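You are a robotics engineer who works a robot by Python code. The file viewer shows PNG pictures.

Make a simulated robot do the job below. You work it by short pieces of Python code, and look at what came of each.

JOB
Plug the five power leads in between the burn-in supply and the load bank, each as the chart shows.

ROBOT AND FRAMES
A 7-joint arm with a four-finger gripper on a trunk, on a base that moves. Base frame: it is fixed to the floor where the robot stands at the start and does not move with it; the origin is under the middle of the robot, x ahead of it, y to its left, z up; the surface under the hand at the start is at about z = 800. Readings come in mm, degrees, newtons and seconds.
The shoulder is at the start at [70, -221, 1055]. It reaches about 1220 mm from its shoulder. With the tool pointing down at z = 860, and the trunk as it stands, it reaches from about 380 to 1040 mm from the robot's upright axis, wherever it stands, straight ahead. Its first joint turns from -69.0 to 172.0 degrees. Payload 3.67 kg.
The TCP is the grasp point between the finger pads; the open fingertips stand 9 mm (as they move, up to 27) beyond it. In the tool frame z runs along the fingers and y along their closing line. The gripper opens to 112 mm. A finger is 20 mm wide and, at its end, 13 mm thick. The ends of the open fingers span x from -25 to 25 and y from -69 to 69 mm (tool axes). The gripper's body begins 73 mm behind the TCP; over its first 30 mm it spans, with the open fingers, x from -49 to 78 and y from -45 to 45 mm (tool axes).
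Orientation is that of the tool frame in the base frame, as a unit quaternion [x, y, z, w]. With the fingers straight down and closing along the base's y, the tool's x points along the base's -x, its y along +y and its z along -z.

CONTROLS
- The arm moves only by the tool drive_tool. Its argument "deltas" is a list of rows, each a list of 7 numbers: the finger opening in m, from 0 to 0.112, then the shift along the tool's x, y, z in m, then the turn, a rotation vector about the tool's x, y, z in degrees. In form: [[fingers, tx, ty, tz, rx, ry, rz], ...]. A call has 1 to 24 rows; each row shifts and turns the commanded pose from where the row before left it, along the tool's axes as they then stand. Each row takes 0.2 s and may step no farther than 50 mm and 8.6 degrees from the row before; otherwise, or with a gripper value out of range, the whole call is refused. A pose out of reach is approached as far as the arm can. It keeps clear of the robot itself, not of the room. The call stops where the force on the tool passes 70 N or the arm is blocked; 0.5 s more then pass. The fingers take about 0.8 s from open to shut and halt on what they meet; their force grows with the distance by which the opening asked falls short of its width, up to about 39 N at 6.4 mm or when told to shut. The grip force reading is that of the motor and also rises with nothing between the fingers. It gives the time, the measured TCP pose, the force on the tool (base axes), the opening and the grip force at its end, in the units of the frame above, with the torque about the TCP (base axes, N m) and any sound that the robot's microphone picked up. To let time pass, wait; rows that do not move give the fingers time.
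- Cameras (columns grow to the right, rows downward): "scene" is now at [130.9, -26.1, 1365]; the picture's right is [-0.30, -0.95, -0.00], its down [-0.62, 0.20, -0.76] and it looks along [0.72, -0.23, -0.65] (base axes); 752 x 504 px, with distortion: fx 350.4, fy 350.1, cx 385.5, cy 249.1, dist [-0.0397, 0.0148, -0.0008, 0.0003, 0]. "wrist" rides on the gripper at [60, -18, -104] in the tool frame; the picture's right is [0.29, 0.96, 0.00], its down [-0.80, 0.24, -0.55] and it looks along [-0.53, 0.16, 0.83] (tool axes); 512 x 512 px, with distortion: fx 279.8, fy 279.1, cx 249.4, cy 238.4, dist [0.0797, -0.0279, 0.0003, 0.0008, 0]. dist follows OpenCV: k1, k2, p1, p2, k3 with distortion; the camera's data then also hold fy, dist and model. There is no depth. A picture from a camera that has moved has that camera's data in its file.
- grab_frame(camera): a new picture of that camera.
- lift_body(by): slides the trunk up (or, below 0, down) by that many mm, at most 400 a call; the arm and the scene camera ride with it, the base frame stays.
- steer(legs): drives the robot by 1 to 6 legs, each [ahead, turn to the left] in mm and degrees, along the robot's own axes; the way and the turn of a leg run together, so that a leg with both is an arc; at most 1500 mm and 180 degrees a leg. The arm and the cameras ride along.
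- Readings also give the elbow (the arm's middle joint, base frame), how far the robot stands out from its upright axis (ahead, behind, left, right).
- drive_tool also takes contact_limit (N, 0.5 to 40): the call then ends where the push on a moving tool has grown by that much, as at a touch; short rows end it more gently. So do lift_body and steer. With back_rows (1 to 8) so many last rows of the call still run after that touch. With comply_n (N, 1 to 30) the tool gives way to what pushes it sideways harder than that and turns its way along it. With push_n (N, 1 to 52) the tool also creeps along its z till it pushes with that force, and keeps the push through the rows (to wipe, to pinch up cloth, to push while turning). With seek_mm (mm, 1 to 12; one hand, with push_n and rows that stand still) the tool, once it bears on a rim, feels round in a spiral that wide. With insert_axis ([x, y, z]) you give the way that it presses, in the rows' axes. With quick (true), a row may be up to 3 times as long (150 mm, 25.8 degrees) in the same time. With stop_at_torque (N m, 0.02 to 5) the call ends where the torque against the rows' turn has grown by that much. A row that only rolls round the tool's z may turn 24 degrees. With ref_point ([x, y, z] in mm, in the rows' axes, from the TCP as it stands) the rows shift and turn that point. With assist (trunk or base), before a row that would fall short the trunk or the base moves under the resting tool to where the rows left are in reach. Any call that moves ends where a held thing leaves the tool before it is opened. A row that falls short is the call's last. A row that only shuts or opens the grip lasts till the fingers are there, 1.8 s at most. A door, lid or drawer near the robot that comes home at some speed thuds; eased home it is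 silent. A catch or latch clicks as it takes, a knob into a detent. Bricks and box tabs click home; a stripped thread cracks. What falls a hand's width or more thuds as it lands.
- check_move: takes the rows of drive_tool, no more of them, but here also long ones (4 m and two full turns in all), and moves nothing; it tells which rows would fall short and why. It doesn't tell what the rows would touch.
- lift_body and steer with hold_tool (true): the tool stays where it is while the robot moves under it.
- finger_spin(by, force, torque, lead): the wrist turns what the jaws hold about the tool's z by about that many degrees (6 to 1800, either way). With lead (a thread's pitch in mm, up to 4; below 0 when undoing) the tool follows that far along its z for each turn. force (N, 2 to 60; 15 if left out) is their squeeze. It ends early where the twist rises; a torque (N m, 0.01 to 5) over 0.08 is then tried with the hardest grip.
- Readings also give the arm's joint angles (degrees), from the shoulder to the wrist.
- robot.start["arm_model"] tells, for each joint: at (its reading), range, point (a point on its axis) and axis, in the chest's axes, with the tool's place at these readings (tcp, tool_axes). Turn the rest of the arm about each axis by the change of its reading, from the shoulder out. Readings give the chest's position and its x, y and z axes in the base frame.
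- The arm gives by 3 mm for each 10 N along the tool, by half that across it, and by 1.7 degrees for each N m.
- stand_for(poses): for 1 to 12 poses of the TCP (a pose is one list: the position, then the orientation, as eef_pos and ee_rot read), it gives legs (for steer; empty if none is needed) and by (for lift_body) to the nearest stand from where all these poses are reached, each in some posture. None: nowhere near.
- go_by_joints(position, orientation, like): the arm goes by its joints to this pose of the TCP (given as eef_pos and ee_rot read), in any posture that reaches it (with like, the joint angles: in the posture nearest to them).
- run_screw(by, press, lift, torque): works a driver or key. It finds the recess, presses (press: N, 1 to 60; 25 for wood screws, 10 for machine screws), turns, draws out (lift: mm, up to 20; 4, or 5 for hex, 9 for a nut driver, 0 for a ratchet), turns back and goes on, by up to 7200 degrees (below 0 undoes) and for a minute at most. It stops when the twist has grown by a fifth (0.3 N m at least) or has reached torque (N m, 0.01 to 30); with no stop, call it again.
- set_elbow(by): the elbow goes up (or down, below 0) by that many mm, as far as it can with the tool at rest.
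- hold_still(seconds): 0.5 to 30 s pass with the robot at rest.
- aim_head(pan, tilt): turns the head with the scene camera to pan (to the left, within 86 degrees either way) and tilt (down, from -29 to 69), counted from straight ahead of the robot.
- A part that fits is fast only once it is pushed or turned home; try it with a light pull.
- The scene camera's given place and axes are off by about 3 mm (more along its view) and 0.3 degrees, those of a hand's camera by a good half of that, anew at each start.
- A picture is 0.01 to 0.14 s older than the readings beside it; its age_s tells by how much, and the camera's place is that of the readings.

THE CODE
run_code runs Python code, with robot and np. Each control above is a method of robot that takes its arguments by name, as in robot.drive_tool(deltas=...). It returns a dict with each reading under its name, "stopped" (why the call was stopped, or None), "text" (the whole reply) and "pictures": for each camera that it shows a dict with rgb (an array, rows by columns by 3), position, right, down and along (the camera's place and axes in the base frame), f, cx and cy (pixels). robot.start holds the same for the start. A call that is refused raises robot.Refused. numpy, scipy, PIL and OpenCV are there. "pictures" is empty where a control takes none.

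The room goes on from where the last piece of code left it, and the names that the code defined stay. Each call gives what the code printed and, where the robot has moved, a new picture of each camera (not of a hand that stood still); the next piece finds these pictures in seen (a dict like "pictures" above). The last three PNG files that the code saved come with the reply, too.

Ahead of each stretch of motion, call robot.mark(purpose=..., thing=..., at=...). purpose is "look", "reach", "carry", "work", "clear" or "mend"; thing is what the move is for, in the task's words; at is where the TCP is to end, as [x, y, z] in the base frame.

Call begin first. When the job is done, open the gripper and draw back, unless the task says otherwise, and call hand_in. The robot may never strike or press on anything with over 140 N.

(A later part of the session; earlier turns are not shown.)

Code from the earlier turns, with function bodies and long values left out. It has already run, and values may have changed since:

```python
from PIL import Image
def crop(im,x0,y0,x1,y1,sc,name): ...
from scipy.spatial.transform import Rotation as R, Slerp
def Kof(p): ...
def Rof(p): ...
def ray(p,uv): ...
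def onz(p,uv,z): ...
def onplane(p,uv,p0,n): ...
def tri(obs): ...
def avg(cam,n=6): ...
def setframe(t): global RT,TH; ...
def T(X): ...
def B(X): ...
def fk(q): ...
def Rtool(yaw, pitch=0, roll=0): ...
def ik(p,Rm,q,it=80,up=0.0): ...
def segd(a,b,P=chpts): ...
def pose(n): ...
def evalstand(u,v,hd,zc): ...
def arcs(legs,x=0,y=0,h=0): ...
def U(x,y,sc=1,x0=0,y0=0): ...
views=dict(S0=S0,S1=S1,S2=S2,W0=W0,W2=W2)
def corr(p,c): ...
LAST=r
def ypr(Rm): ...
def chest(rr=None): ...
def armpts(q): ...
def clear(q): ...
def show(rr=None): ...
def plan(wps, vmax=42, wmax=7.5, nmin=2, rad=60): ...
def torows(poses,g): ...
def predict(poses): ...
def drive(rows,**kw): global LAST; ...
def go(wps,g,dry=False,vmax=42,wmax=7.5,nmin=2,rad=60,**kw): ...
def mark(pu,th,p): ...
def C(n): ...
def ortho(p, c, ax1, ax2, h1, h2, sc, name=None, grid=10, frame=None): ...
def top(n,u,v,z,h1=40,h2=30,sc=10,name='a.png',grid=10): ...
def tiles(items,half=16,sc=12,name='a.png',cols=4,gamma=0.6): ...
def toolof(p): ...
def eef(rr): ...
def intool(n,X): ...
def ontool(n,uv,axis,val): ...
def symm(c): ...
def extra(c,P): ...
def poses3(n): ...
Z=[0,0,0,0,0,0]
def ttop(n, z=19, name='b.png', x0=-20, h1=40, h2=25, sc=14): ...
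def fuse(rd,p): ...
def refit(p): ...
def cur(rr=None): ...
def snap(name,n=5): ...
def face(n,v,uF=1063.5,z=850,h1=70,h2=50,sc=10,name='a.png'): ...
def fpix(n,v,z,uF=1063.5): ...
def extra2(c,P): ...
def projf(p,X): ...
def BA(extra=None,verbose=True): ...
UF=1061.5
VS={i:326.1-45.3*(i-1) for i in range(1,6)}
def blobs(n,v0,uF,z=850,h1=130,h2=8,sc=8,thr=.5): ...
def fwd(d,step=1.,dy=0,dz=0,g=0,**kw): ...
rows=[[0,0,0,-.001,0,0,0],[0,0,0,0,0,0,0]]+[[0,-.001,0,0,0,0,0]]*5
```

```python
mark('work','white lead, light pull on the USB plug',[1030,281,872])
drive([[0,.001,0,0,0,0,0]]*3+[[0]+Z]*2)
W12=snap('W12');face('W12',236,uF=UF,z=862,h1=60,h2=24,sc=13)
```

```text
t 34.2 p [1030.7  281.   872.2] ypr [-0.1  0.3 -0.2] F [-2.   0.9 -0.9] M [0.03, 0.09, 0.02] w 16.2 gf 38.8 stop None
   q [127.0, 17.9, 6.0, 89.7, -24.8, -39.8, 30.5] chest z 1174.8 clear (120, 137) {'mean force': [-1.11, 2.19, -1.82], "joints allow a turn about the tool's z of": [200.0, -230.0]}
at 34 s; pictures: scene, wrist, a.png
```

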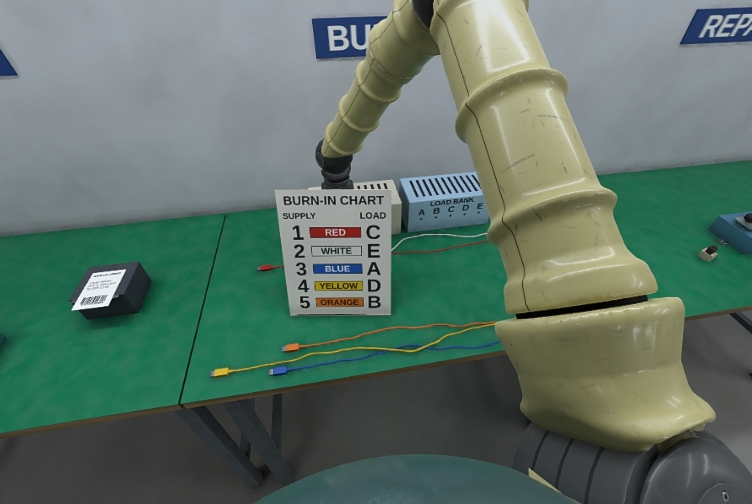

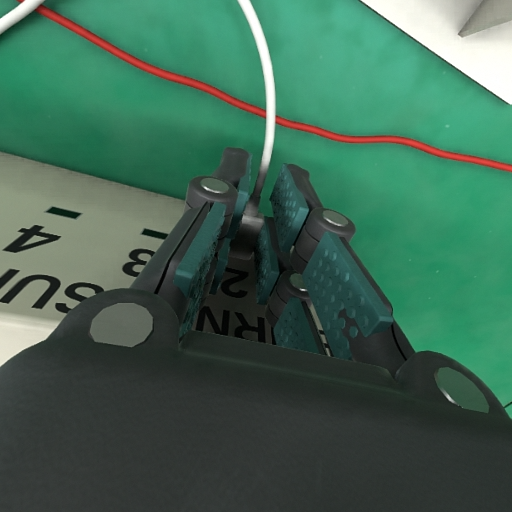

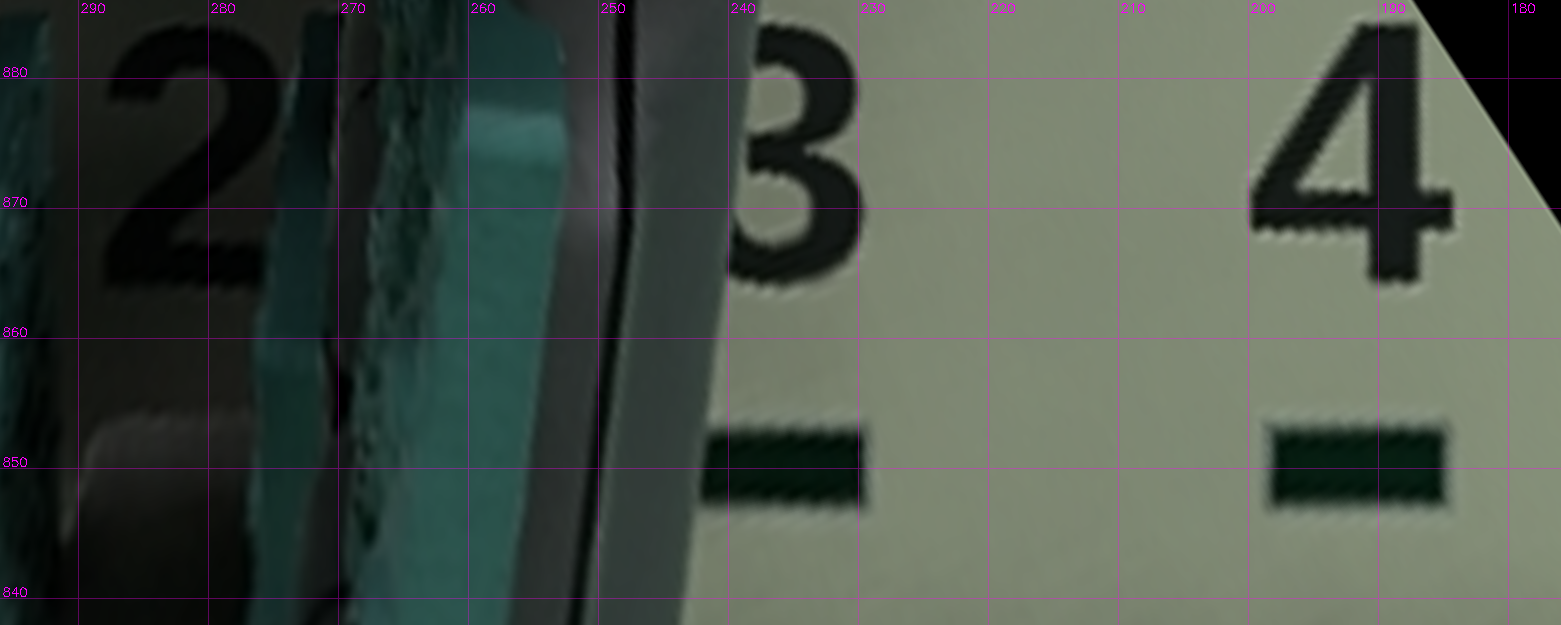

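```python
drive([[0,.00085,0,0,0,0,0]]*2+[[0]+Z]*2);print(T(LAST['mean force']))
def ik3(p,Rm,q,q3):
    q=np.array(q,float);c,Rc=chest();p=Rc.T@(np.array(p)-c);Rm=Rc.T@Rm
    for k in range(60):
        q[2]+=np.clip(q3-q[2],-3,3)
        x,Rq,pts,axs=fk(q);e=np.r_[(p-x)/500,R.from_matrix(Rm@Rq.T).as_rotvec()];J=np.vstack([np.cross(axs,x-pts).T/500,axs.T]);J[:,2]=0
        q+=np.degrees(J.T@np.linalg.solve(J@J.T+1e-5*np.eye(6),e))
    return q
for a in [(92,0,0),(92,0,5)]:
    for q3 in (28,15,5,-5,-15,-25):
        q=ik3([982,480,828],Rtool(*a),[121,-4,4,85,-3,-37,-60],q3);print(a,q,clear(q),armpts(q)[0][3])
top('W3',982,490,808.5,40,25,14)
```

```text
t 35.1 p [1030.9  280.6  872.3] ypr [-0.2  0.  -0.1] F [ 3.6  0.2 -1.4] M [-0.01, -0.01, 0.01] w 16.2 gf 38.9 stop None
   q [127.1, 17.8, 5.9, 89.9, -24.9, -39.3, 30.7] chest z 1175.9 clear (120, 136) {'mean force': [3.91, -0.63, -1.41], "joints allow a turn about the tool's z of": [190.0, -230.0]}
[ 3.9  0.9 -1.4]
(92, 0, 0) [115.9  14.4  28.   84.6 -46.6 -45.5 -33.3] (45, 102) [ 772.1  186.4 1368.1]
(92, 0, 0) [119.7   4.6  15.   84.6 -24.9 -38.9 -47. ] (52, 102) [ 740.   259.5 1402.5]
(92, 0, 0) [121.2  -3.7   5.   84.6  -4.  -36.6 -61.4] (58, 102) [ 709.2  321.9 1413.3]
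(92, 0, 0) [121.2 -12.2  -5.   84.6  17.4 -37.6 -76.5] (65, 102) [ 675.8  383.7 1408.3]
(92, 0, 0) [119.7 -20.2 -15.   84.6  35.9 -41.6 -88.8] (71, 102) [ 642.9  439.5 1388.8]
(92, 0, 0) [116.9 -27.3 -25.   84.6  50.3 -47.2 -97.2] (76, 102) [ 613.1  485.7 1358.8]
(92, 0, 5) [114.7  14.1  28.   81.4 -39.9 -49.8 -39.3] (56, 117) [ 775.3  189.9 1358.7]
(92, 0, 5) [118.4   4.9  15.   81.4 -19.5 -44.5 -52. ] (60, 117) [ 745.6  259.2 1391.2]
(92, 0, 5) [119.8  -3.    5.   81.4  -1.2 -42.9 -64.3] (65, 117) [ 717.3  318.2 1401.8]
(92, 0, 5) [119.8 -11.   -5.   81.4  17.4 -44.2 -76.8] (70, 117) [ 686.5  376.9 1397.8]
(92, 0, 5) [118.4 -18.7 -15.   81.4  33.8 -47.8 -87.3] (75, 117) [ 656.   430.4 1380.3]
(92, 0, 5) [115.7 -25.4 -25.   81.4  47.2 -52.8 -95. ] (79, 117) [ 627.9  475.4 1352.6]
at 35 s; pictures: scene, wrist, a.png
```

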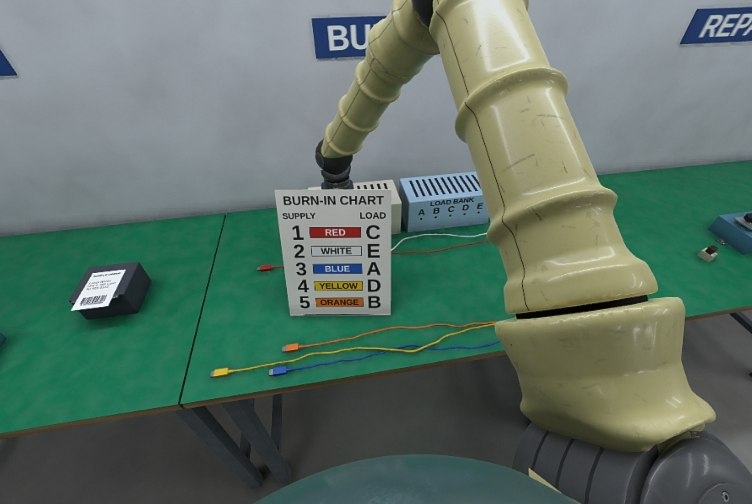

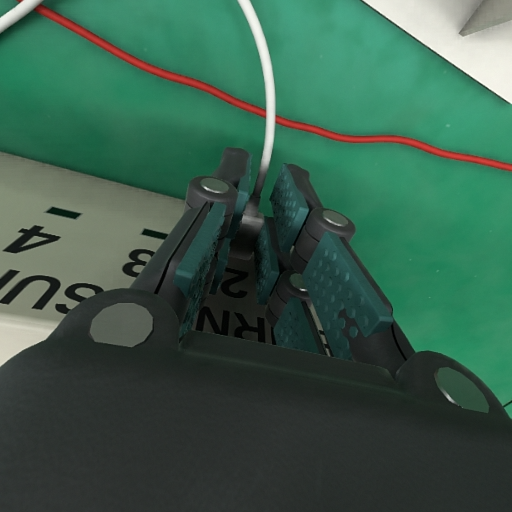

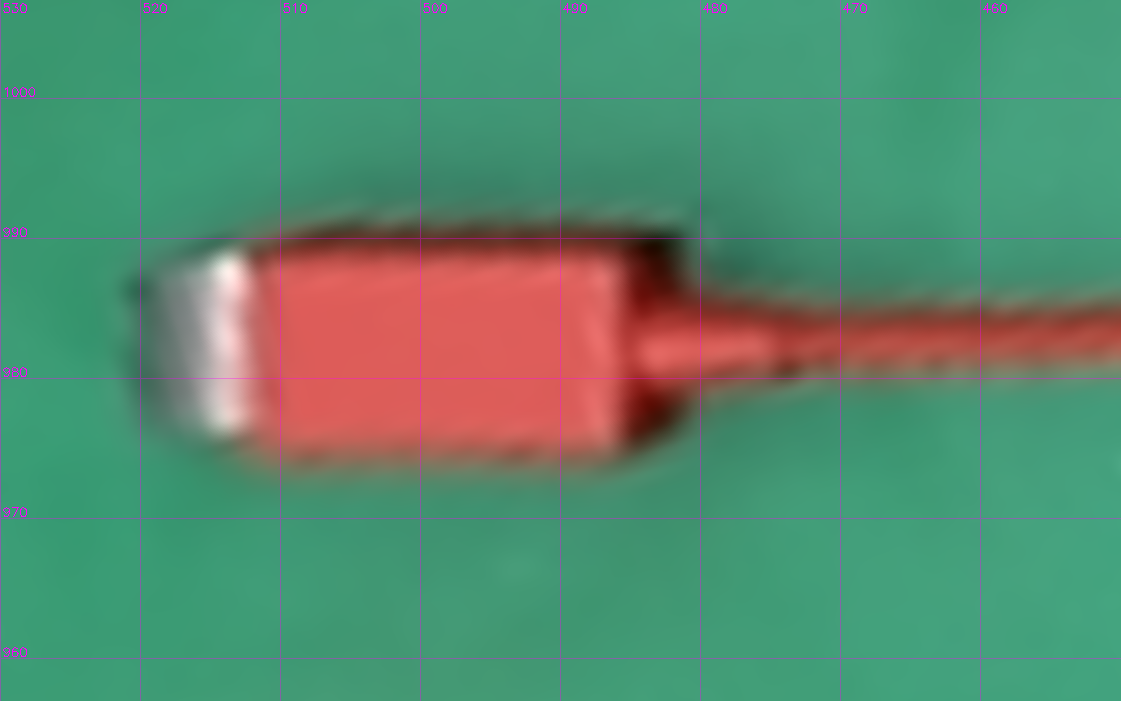

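```python
def release(up=45,back=8,w=27):
    rows=[[w/1000]+Z,[w/1000,.0005,0,-.008,0,0,0],[w/1000,back/2000,0,-(up-8)/2000,0,0,0],[w/1000,back/2000,0,-(up-8)/2000,0,0,0]]
    return drive(rows)
mark('clear','white lead, USB plug',[1020,281,920])
release(up=50)
W13=snap('W13')
ph=np.array([984.5,481.5,880.]);ah=(91,0,3)
qh=ik3(ph,Rtool(*ah),[121,-4,4,85,-3,-37,-60],-8);print(qh)
qa=np.array(LAST['joint angles'])
for t in np.linspace(0,1,7):
    q=qa+(qh-qa)*t;print(armpts(q)[1],ypr(chest()[1]@fk(q)[1]),clear(q))
```

```text
t 38.1 p [1020.2  283.2  922.8] ypr [-0.1  0.1 -0.1] F [-0.7 -0.1  1.2] M [0.04, 0.02, -0.02] w 27.1 gf 0.1 stop None
   q [131.9, 17.4, 5.5, 92.1, -24.0, -42.0, 30.6] chest z 1175.9 clear (137, 125) {"joints allow a turn about the tool's z of": [190.0, -230.0]}
[124.1 -14.   -8.   83.3  22.3 -45.9 -78.9]
[1019.8  282.7  924.2] [-0.1  0.1 -0.1] (137, 125)
[1015.2  308.2  917.2] [14.5  1.8 -0.6] (130, 121)
[1010.7  336.6  910.4] [29.3  3.1 -0. ] (121, 114)
[1005.8  368.1  903.4] [44.3  3.5  1.1] (110, 107)
[1000.2  402.8  896.1] [59.6  3.1  2.3] (97, 97)
[993.3 440.6 888.3] [75.1  1.8  3. ] (88, 96)
[984.5 481.5 879.9] [91.  0.  3.] (94, 107)
at 38 s; pictures: scene, wrist
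```

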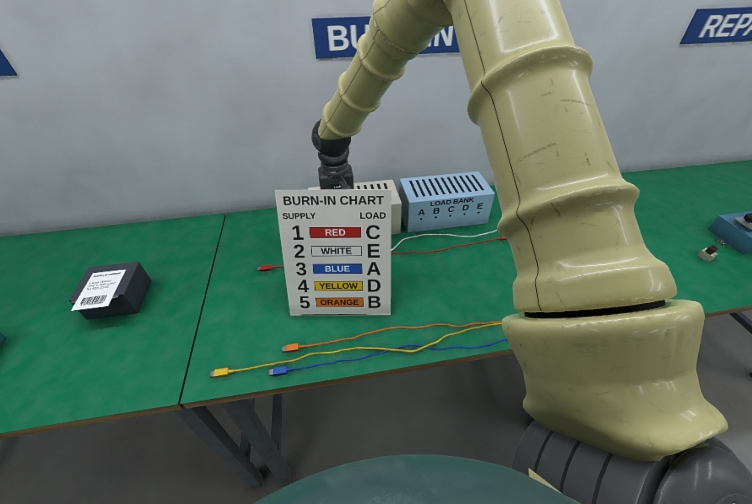

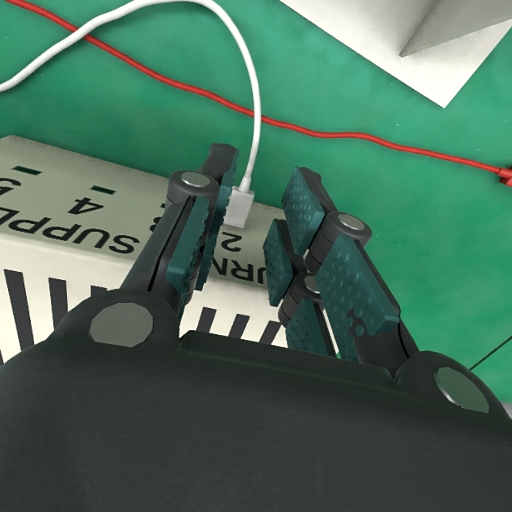

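```python
def goj(p,a,q):
    global LAST
    LAST=robot.go_by_joints(position=[float(x) for x in B(p)],orientation=[float(x) for x in R.from_matrix(RT@Rtool(*a)).as_quat()],like=[float(x) for x in q]);show()
ph=np.array([984,481.5,885.]);ah=(91,0,0)
qh=ik3(ph,Rtool(*ah),qh,-10);print(qh)
print([clear(qa+(qh-qa)*t) for t in np.linspace(0,1,11)])
mark('reach','red lead, USB plug',[981.7,481.5,828])
goj(ph,ah,qh)
W14=snap('W14');S14=snap('S14');top('W14',982,490,808.5,40,25,14)
crop(S14['rgb'],200,100,360,260,6,'b.png')
go([([981.7,481.5,828],(91,))],27,dry=True)
```

```text
[125.2 -16.5 -10.   85.4  26.3 -43.1 -81.5]
[(137, 125), (132, 121), (126, 117), (120, 112), (113, 107), (106, 101), (97, 94), (89, 88), (84, 87), (85, 90), (92, 99)]
t 41.8 p [983.9 481.4 886. ] ypr [90.9  0.2  0.1] F [-0.7  0.6 -0.1] M [0.03, -0.01, 0.04] w 27.1 gf 0.0 stop None
   q [125.6, -14.9, -8.1, 85.4, 22.5, -42.7, -78.8] chest z 1174.2 clear (93, 100) {}
pred q [121.  -14.5  -7.8  84.6  23.  -38.7 -79.3] min clear fore,hand,cam [ 68  99 118] rows 3
every row is in reach
at 42 s; pictures: scene, wrist, a.png, b.png
```

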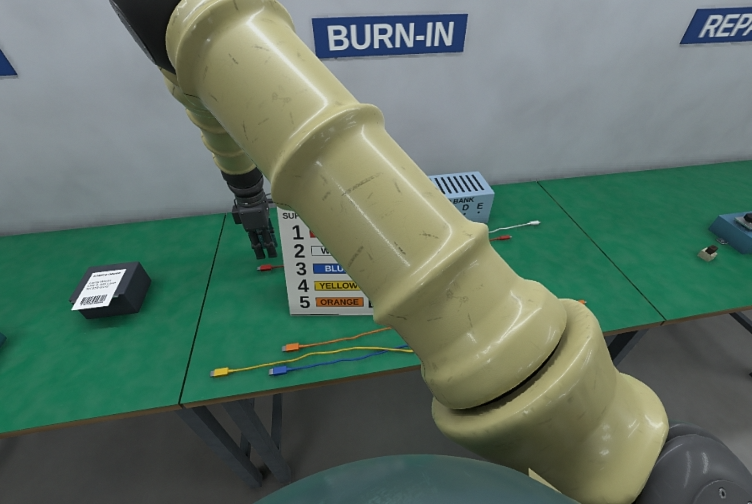

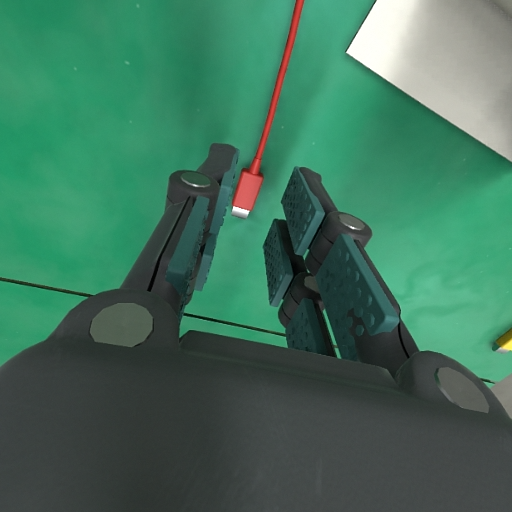

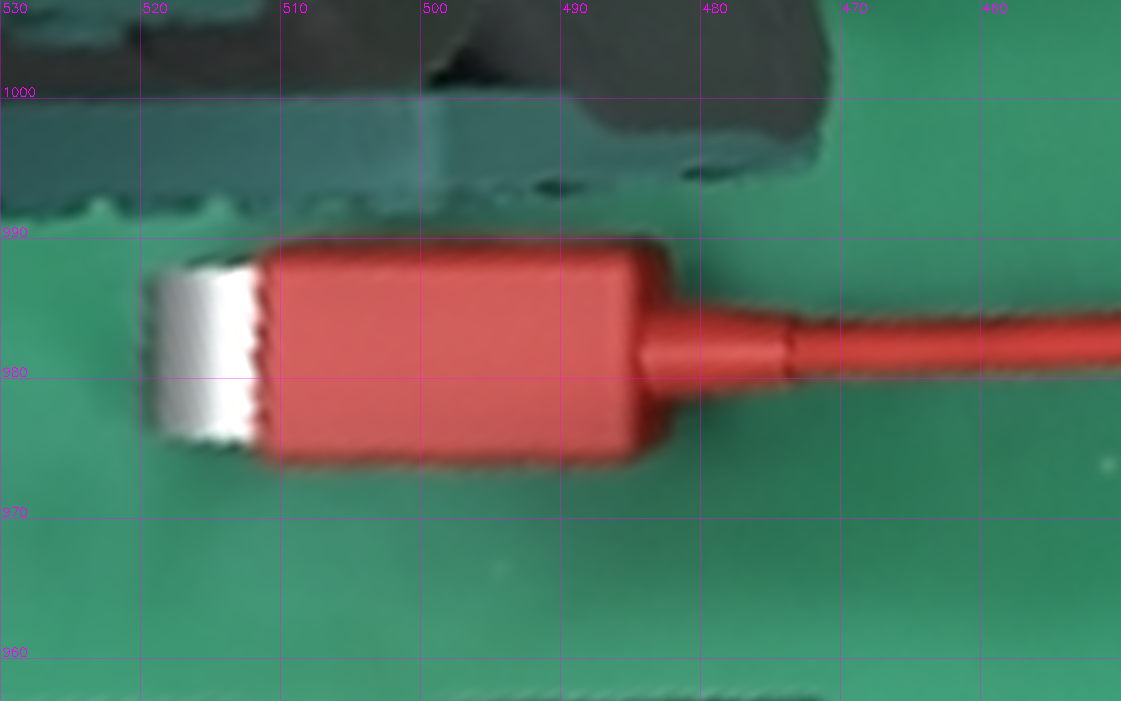

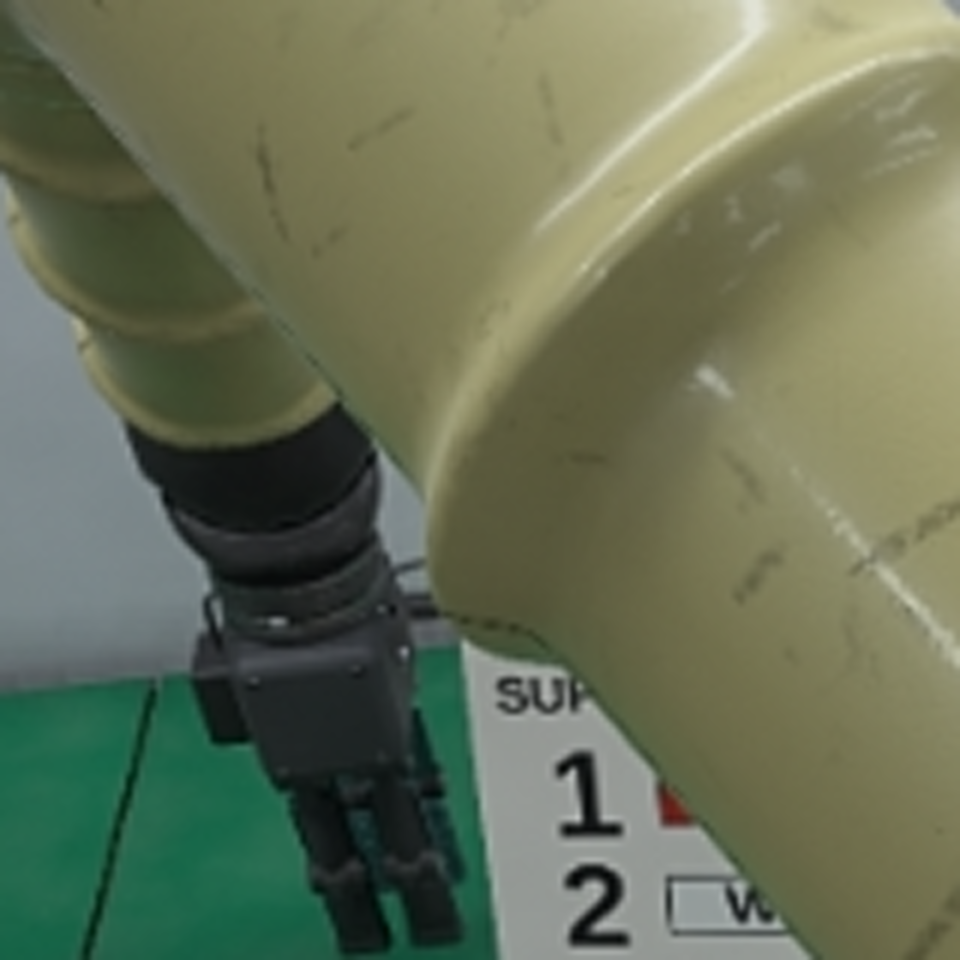

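```python
def pick(u,v,yaw,w=27,zend=826.2,pitch=0):
    ps=plan([([u,v,848],(yaw,pitch)),([u,v,831],(yaw,pitch))],vmax=10,rad=12)+[(np.array([u,v,z]),Rtool(yaw,pitch)) for z in np.linspace(831,zend,5)[1:]]
    drive(torows(ps,w),contact_limit=3)
    if cur()[0][2]>830.5: print('stopped high');return False
    drive([[0.0]+Z]*2);return True
pick(981.8,480.6,90.7)
W15=snap('W15');ttop('W15',z=20.5)
wp=[([990,470,880],(88,)),([1008,390,882],(35,)),([1008,326,872.6],(0,))]
go(wp,0,dry=True,vmax=28,rad=30)
```

```text
t 45.6 p [982.3 481.4 827.4] ypr [91.  -0.1 -0. ] F [-0.6  0.4  0.5] M [-0.02, -0.02, 0.01] w 27.1 gf 0.1 stop stopped in row 12: the force on the tool changed by as much as was asked; the commanded pose now lies on the row's line, as far along as the tool got
   q [121.1, -12.7, -5.7, 84.6, 19.0, -37.8, -76.6] chest z 1174.5 clear (65, 102) {"joints allow a turn about the tool's z of": [50.0, -150.0], 'stopped in row 12': "the force on the tool changed by as much as was asked; the commanded pose now lies on the row's line, as far along as the tool got"}
t 46.6 p [981.8 481.5 827. ] ypr [90.9 -0.1 -0. ] F [-0.4 -0.2  0.9] M [-0.0, -0.02, 0.0] w 16.0 gf 39.0 stop None
   q [121.1, -12.7, -5.6, 84.7, 19.0, -37.7, -76.5] chest z 1174.6 clear (65, 102) {'mean force': [0.24, 0.03, 0.59], "joints allow a turn about the tool's z of": [50.0, -150.0]}
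pred q [122.5 -15.4 -25.6  91.6  44.7 -44.5 -15.6] min clear fore,hand,cam [68 87 82] rows 15
every row is in reach
at 47 s; pictures: scene, wrist, b.png
```

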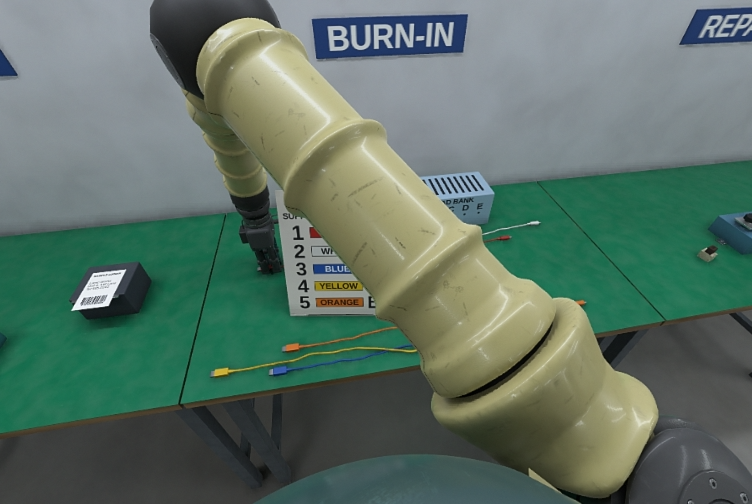

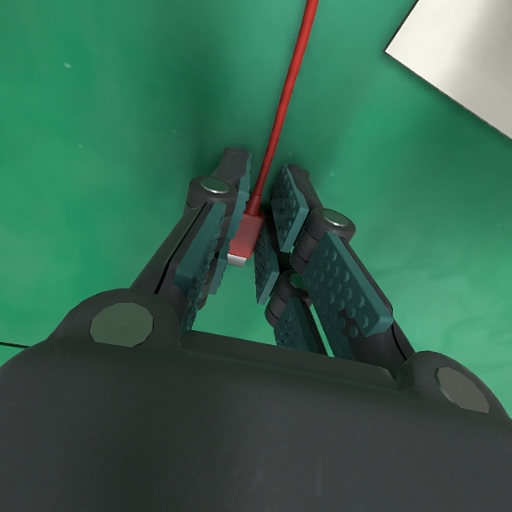

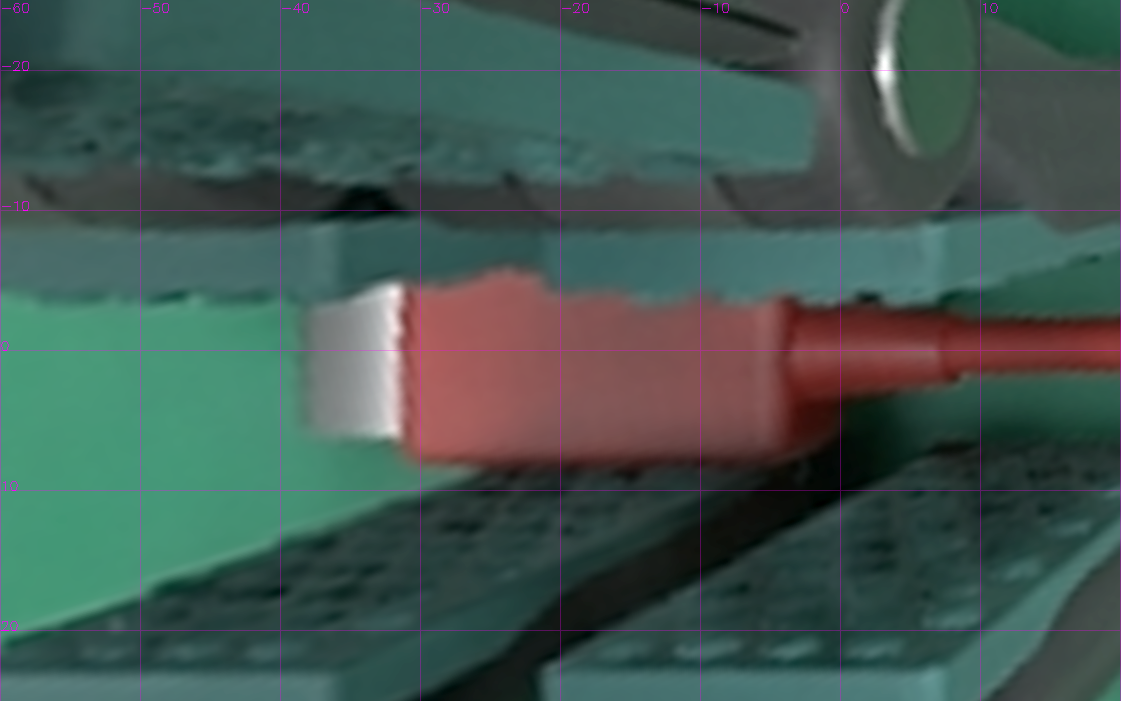

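```python
mark('carry','red lead, USB plug to supply 1',[1032,326,872.5])
wp=[([990,470,880],(88,)),([1004,385,882],(35,)),([1004,328,873],(2,)),([1015,326,872.6],(0,))]
go(wp,0,vmax=28,rad=30)
def faceb(n,v,uF,z=858,h1=60,h2=17,sc=12,gain=1.6,name='a.png'):
    face(n,v,uF=uF,z=z,h1=h1,h2=h2,sc=sc,name=name);Image.fromarray(np.clip(np.array(Image.open(name))*gain,0,255).astype(np.uint8)).save(name)
W16=snap('W16');poses3('W16');faceb('W16',281,UF);ttop('W16',z=20.5,h2=12,sc=12)
```

```text
t 50.1 p [1013.5  325.5  873. ] ypr [-0.1  0.1  0. ] F [0.1 0.  0. ] M [0.04, -0.04, 0.02] w 16.0 gf 38.3 stop None
   q [123.7, -11.8, -21.5, 90.7, 37.6, -42.4, -10.8] chest z 1174.7 clear (89, 113) {"joints allow a turn about the tool's z of": [60.0, -230.0]}
W16 cam [1013.53  325.49  873.01] [-0.13  0.06  0.01] eef [1013.11  325.42  872.6 ] [-0.15  0.02  0.11] fk [1014.05  325.96  873.67] [-0.07  0.04  0.06] chest [ 145.85  298.3  1174.7 ]
at 50 s; pictures: scene, wrist, a.png, b.png
```

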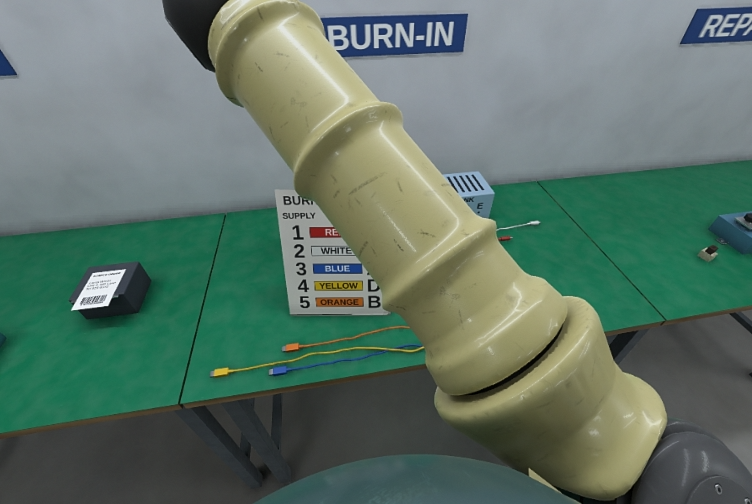

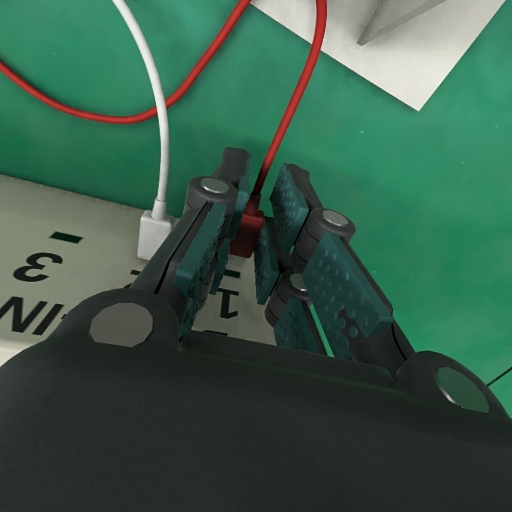

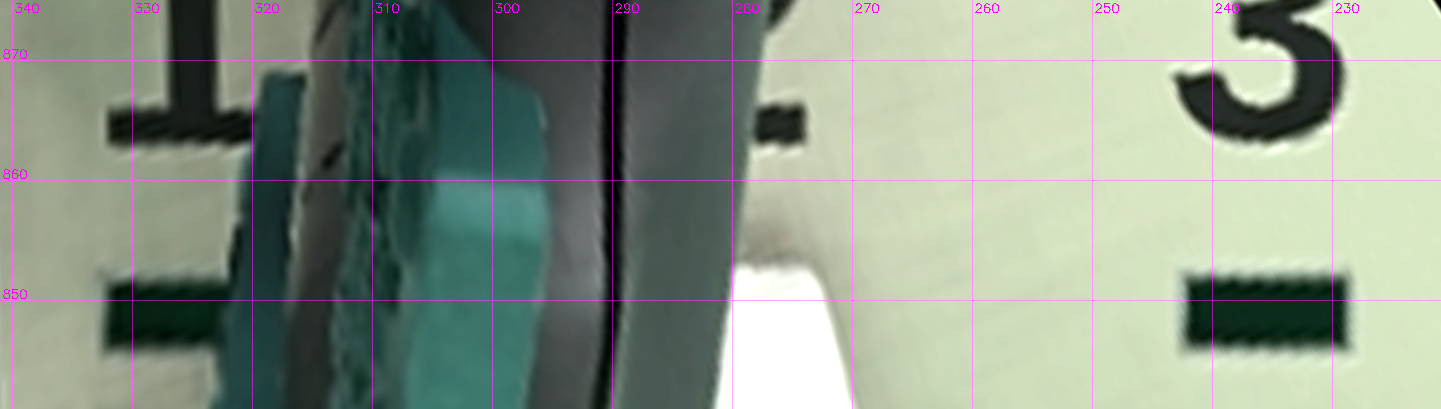

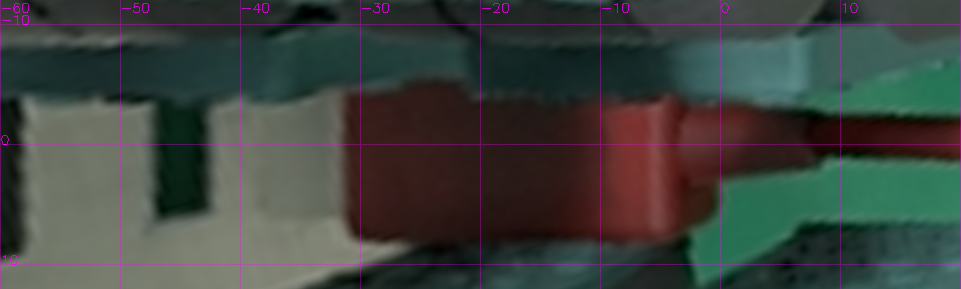

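```python
from scipy.ndimage import gaussian_filter1d
def edge(n,uF,v,z,horiz,sign,half,rng=3.):
    # horiz: edge runs along v, search in z ; sign=+1 if brighter towards larger coordinate
    sc=20
    if horiz: im=ortho(C(n),[uF,v,z],[0,0,1],[0,1,0],rng,half,sc)
    else: im=ortho(C(n),[uF,v,z],[0,1,0],[0,0,1],rng,half,sc)
    pr=im[...,0].astype(float).mean(0);g=gaussian_filter1d(pr,5,order=1)*sign;k=np.argmax(g);w=np.clip(g-g[k]*.4,0,None);w[:max(0,k-20)]=0;w[k+20:]=0
    return (z if horiz else v)+(w@np.arange(len(w))/w.sum())/sc-rng
def slotfit(n,i,j=None,z0=849.5,own=True):
    j=j or i+2;pt,Rt=toolof(views[n]);cam=T(C(n)['position'])
    zt=edge(n,UF,VS[j]-3,z0+3,1,1,2.5);zb=edge(n,UF,VS[j]-3,z0-3,1,-1,2.5);zc=(zt+zb)/2
    r_=edge(n,UF,VS[j]-6.8,zc,0,-1,1.5);l_=edge(n,UF,VS[i]+6.8,zc+(0 if own else 2),0,1,1.5 if own else .5)
    zt1=edge(n,UF,VS[i]+2,zc+3,1,1,3);zb1=edge(n,UF,VS[i]+2,zc-3,1,-1,3) if own else zt1-5.85
    k=((j-i)*45.15+13.65)/(l_-r_)
    X=cam+(np.array([UF,l_,(zt1+zb1)/2*.7+.3*zc])-cam)*k-[0,6.82,0]
    with np.printoptions(precision=2): print(n,'k %.4f'%k,np.array([zt1,zb1,zt,zb,l_,r_]),'slot',X,'rel',X-pt,'tool',(X-pt)@Rt)
    return X-pt
slotfit('W7',2);slotfit('W8',2,z0=851.5,own=False);slotfit('W9',2,z0=851,own=False);rel=slotfit('W16',1)
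```

```text
W7 k 1.0000 [852.47 846.62 852.47 846.56 287.02 183.07] slot [1061.5   280.2   849.54] rel [ 57.87   0.12 -19.88] tool [-57.91  -0.06  19.76]
W8 k 1.0172 [854.3  848.45 854.67 848.77 287.06 184.87] slot [1063.28  280.7   849.31] rel [ 43.5    0.27 -22.79] tool [-43.54   0.46  22.72]
W9 k 1.0096 [852.94 847.09 853.17 847.22 287.82 184.86] slot [1062.48  281.26  848.84] rel [ 41.39   0.79 -23.95] tool [-41.43   0.98  23.88]
W16 k 1.0050 [851.62 845.91 851.96 845.99 332.22 228.78] slot [1062.05  325.53  848.18] rel [ 48.51   0.05 -24.82] tool [-48.54   0.15  24.77]
at 50 s; pictures: none, as the robot has not moved
```

```python
def insert(dist,dy,dz,depth,limit=15,over=3.3):
    a=max(dist-2.5,.5);rows=[[0,-a/2000,dy/2000,-dz/2000,0,0,0]]*2
    b=dist-a+depth+over;n=int(np.ceil(b/1.15));rows+=[[0,-b/n/1000,0,0,0,0,0]]*n
    return drive(rows,contact_limit=limit)
def pull(target=3.3):
    F=T(LAST['contact_force'])[0];d=(target-F)/3.05
    drive([[0,d/3000,0,0,0,0,0]]*3+[[0]+Z]*2);f=T(LAST['mean force']);print('pull',f);return f[0]
mark('work','red lead, USB plug into supply 1',[1032,325.6,872])
insert(9.1,.15,-1.0,9.2)
if LAST.get('heard')=='snap':
    mark('work','red lead, light pull on the USB plug',[1031,325.6,872]);pull()
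W17=snap('W17');ttop('W17',z=20.5,h2=12,sc=12)
```

```text
t 53.5 p [1031.5  325.6  872.3] ypr [-0.1  0.6  0.1] F [-13.7  -0.1   2.4] M [0.04, 0.28, -0.03] w 16.0 gf 38.8 stop None
   q [122.1, -11.0, -22.3, 87.2, 36.6, -44.7, -9.7] chest z 1174.4 clear (102, 133) {"joints allow a turn about the tool's z of": [80.0, -230.0], 'heard': 'snap'}
t 54.6 p [1031.   325.1  872.2] ypr [-0.1 -0.1  0. ] F [1.5 0.7 1.4] M [0.0, -0.05, -0.03] w 16.0 gf 39.2 stop None
   q [122.5, -11.1, -22.1, 87.9, 36.8, -43.6, -10.0] chest z 1174.8 clear (100, 130) {'mean force': [1.63, -0.29, 0.03], "joints allow a turn about the tool's z of": [70.0, -230.0]}
pull [1.6 0.4 0. ]
at 55 s; pictures: scene, wrist, b.png
```

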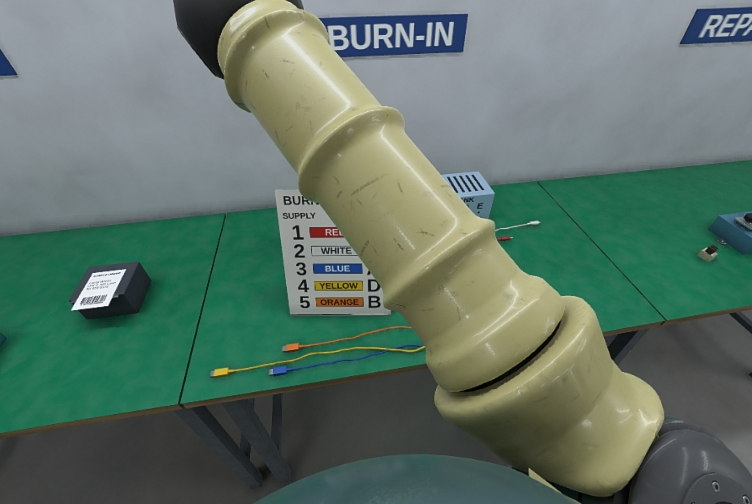

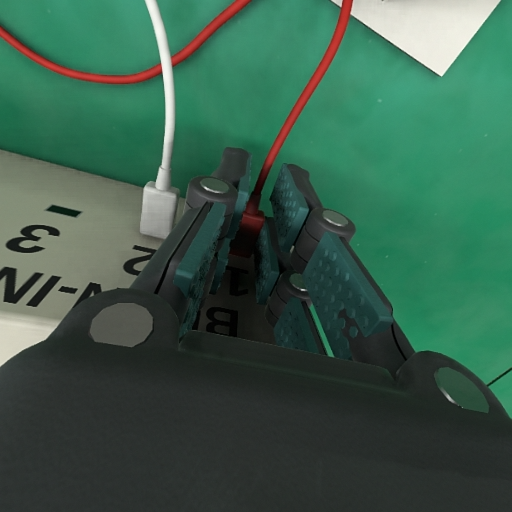

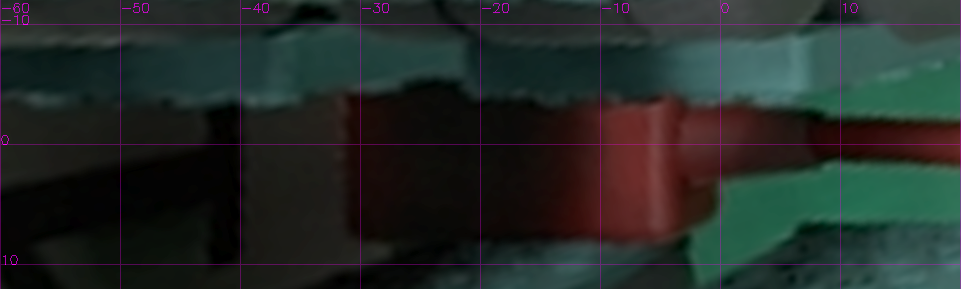

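```python
S17=snap('S17');top('S17',1000,-240,806,110,60,6)
wp=[([1024,326,935],(0,)),([1010,150,945],(-25,)),([984,-174,930],(-88,)),([983,-174,885],(-90,))]
go(wp,27,dry=True,rad=40)
qa=np.array(LAST['joint angles']);qa=ik3([1021,326,922],Rtool(0),qa,qa[2])
for q3 in (-40,-30,-20):
    qh=ik3([983,-174,890],Rtool(-90),[130,32,-26,92,3,-31,67],q3);print(qh,armpts(qh)[0][3])
for t in np.linspace(0,1,7):
    q=qa+(qh-qa)*t;print(armpts(q)[1],ypr(chest()[1]@fk(q)[1]),clear(q))
```

```text
pred q [119.6  14.2 -51.3  91.2  52.3 -49.6  31.1] min clear fore,hand,cam [107 124  75] rows 17
every row is in reach
[130.7  23.9 -40.   91.3  26.2 -40.2  47.9] [ 723.9   38.4 1457.1]
[139.6  35.1 -30.   91.3  -5.2 -37.5  70.9] [ 680.9  -66.1 1470.3]
[147.8  48.3 -20.   91.3 -37.  -43.2  93.7] [ 632.4 -174.4 1441.3]
[1021.  326.  922.] [ 0.  0. -0.] (124, 119)
[1040.2  224.1  951.5] [-16.4  -0.   -1.3] (172, 155)
[1045.5  125.2  967.7] [-32.2  -0.4  -2.1] (201, 178)
[1039.4   32.9  969.6] [-47.5  -0.8  -2.3] (235, 217)
[1025.   -49.7  956.7] [-62.2  -1.   -1.9] (279, 269)
[1005.2 -119.5  929.7] [-76.3  -0.9  -1.1] (324, 321)
[ 983. -174.  890.] [-90.  -0.   0.] (366, 367)
at 55 s; pictures: scene, wrist, a.png
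```

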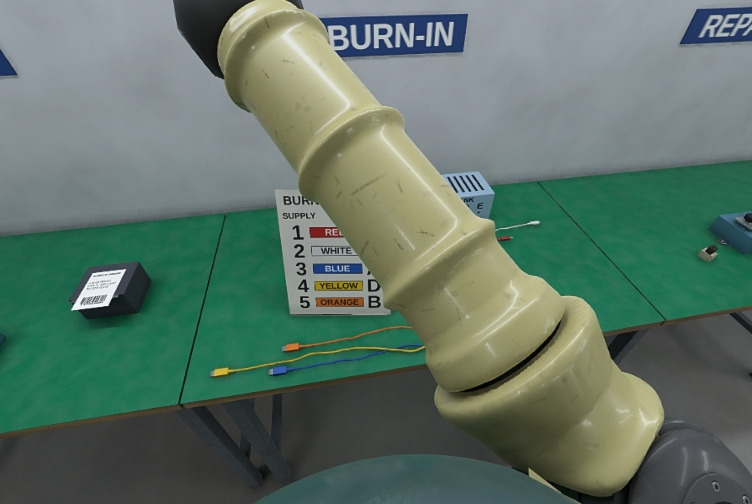

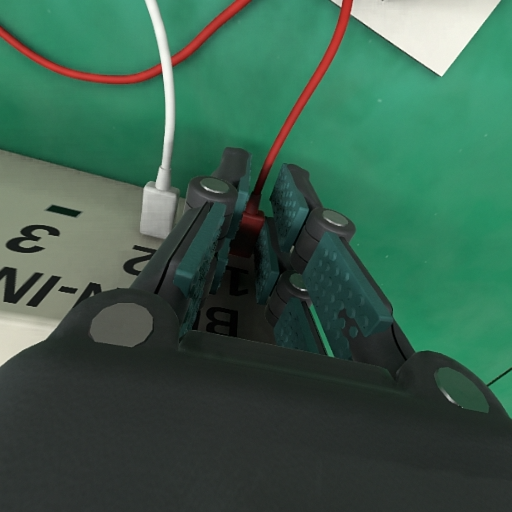

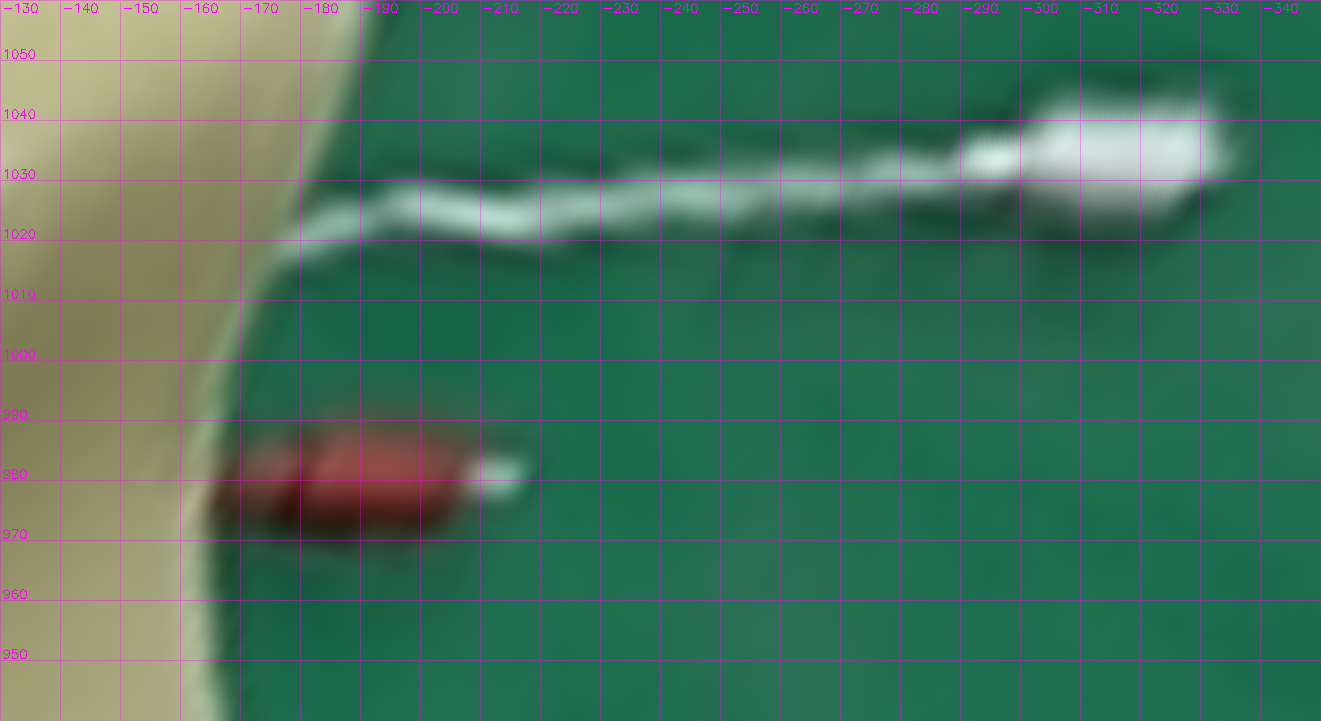

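```python
mark('clear','red lead, USB plug',[1012,326,950])
release(up=78,back=18,w=27)
W18=snap('W18')
ph=[980,-175,890];qh=ik3(ph,Rtool(-90),[130,32,-26,92,3,-31,67],-26)
mark('reach','red lead, barrel plug',[980,-175,827])
goj(ph,(-90,0,0),qh)
W19=snap('W19');top('W19',980,-190,806.5,35,18,13)
crop(W18['rgb'],0,60,400,340,3,'b.png')
```

```text
t 56.1 p [1011.4  324.3  952.7] ypr [-0.2 -0.2  0.1] F [ 0.7 -0.1  0. ] M [-0.02, 0.05, -0.02] w 26.9 gf 0.0 stop None
   q [130.2, -12.3, -21.8, 92.1, 34.4, -46.9, -8.8] chest z 1176.3 clear (140, 110) {"joints allow a turn about the tool's z of": [40.0, -230.0]}
t 60.4 p [ 979.9 -175.   890.1] ypr [-90.    0.1  -0. ] F [1.1 0.6 0.7] M [-0.01, -0.04, -0.03] w 26.9 gf 0.1 stop None
   q [143.5, 40.5, -26.1, 91.6, -19.3, -38.6, 81.2] chest z 1176.4 clear (360, 367) {}
at 60 s; pictures: scene, wrist, a.png, b.png
```

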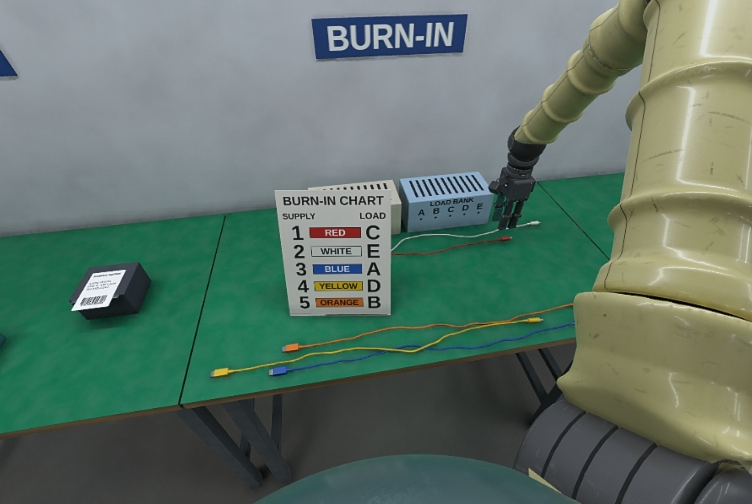

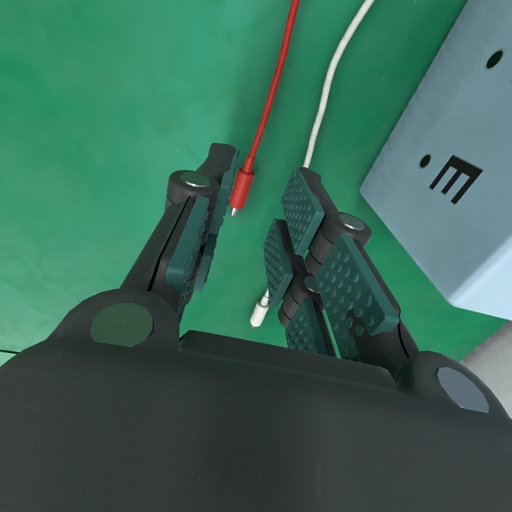

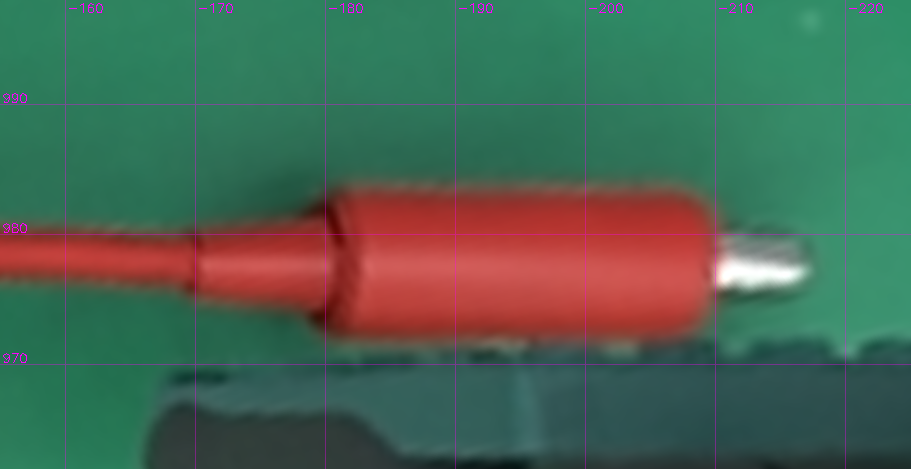

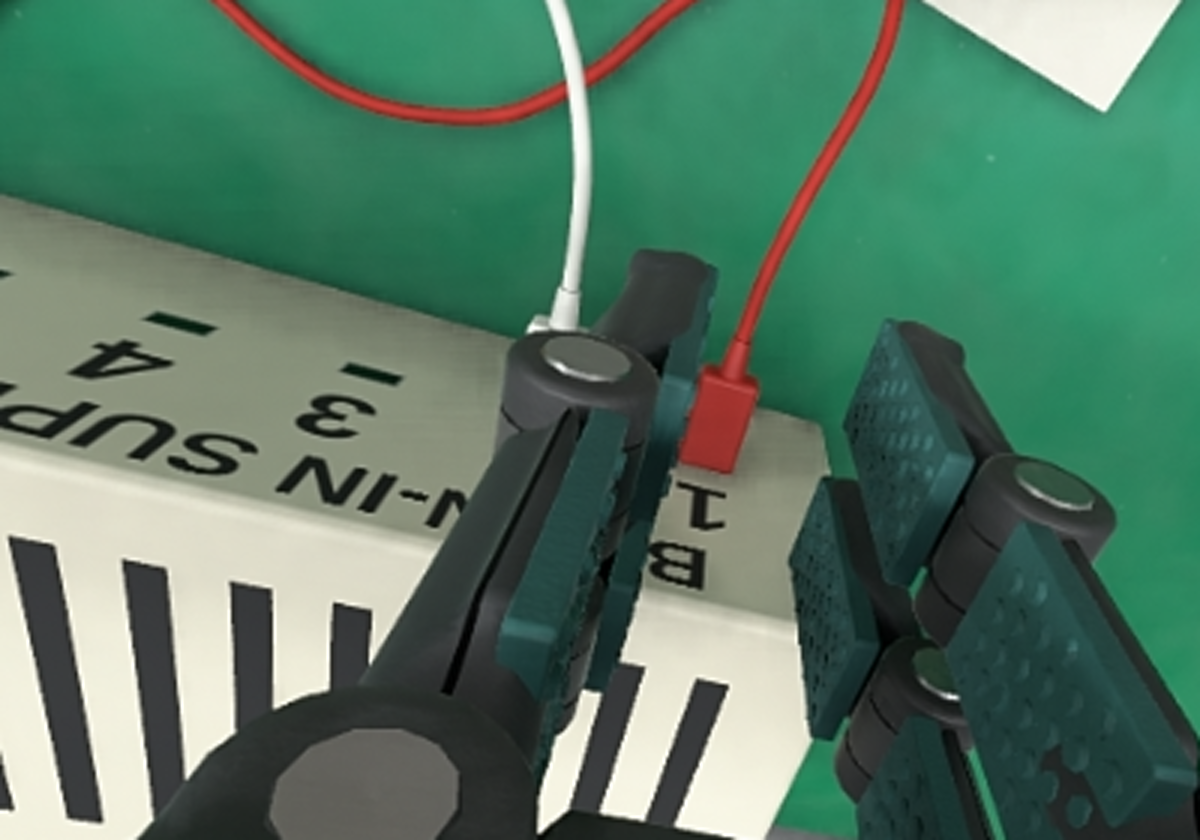

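```python
mark('reach','red lead, barrel plug',[977.8,-176.6,827])
ok=pick(977.8,-176.6,-90.4,w=24)
W20=snap('W20');ttop('W20',z=20.5,h2=12,sc=12)
faceb('W19',-110,UF,h1=45,z=855,name='a.png',gain=1.2);a=np.array(Image.open('a.png'));faceb('W20',-110,UF,h1=45,z=855,name='a.png',gain=1.2);Image.fromarray(np.vstack([a,np.array(Image.open('a.png'))])).save('a.png')
```

```text
t 64.2 p [ 978.  -176.5  827.8] ypr [-90.1   0.1  -0.1] F [0.  0.8 0.6] M [0.02, -0.01, -0.01] w 24.2 gf 0.2 stop stopped in row 12: the force on the tool changed by as much as was asked; the commanded pose now lies on the row's line, as far along as the tool got
   q [137.3, 42.8, -23.4, 90.4, -19.3, -34.5, 81.1] chest z 1176.1 clear (350, 369) {"joints allow a turn about the tool's z of": [150.0, -280.0], 'stopped in row 12': "the force on the tool changed by as much as was asked; the commanded pose now lies on the row's line, as far along as the tool got"}
t 65.0 p [ 978.2 -175.7  827.8] ypr [-90.6   0.2  -0.1] F [ 0.3 -0.9 -0.2] M [0.0, 0.0, 0.0] w 11.9 gf 39.0 stop None
   q [137.3, 42.7, -23.5, 90.5, -19.1, -34.5, 81.4] chest z 1176.1 clear (350, 369) {'mean force': [-0.09, 0.34, -0.31], "joints allow a turn about the tool's z of": [150.0, -280.0]}
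at 65 s; pictures: scene, wrist, b.png, a.png
```

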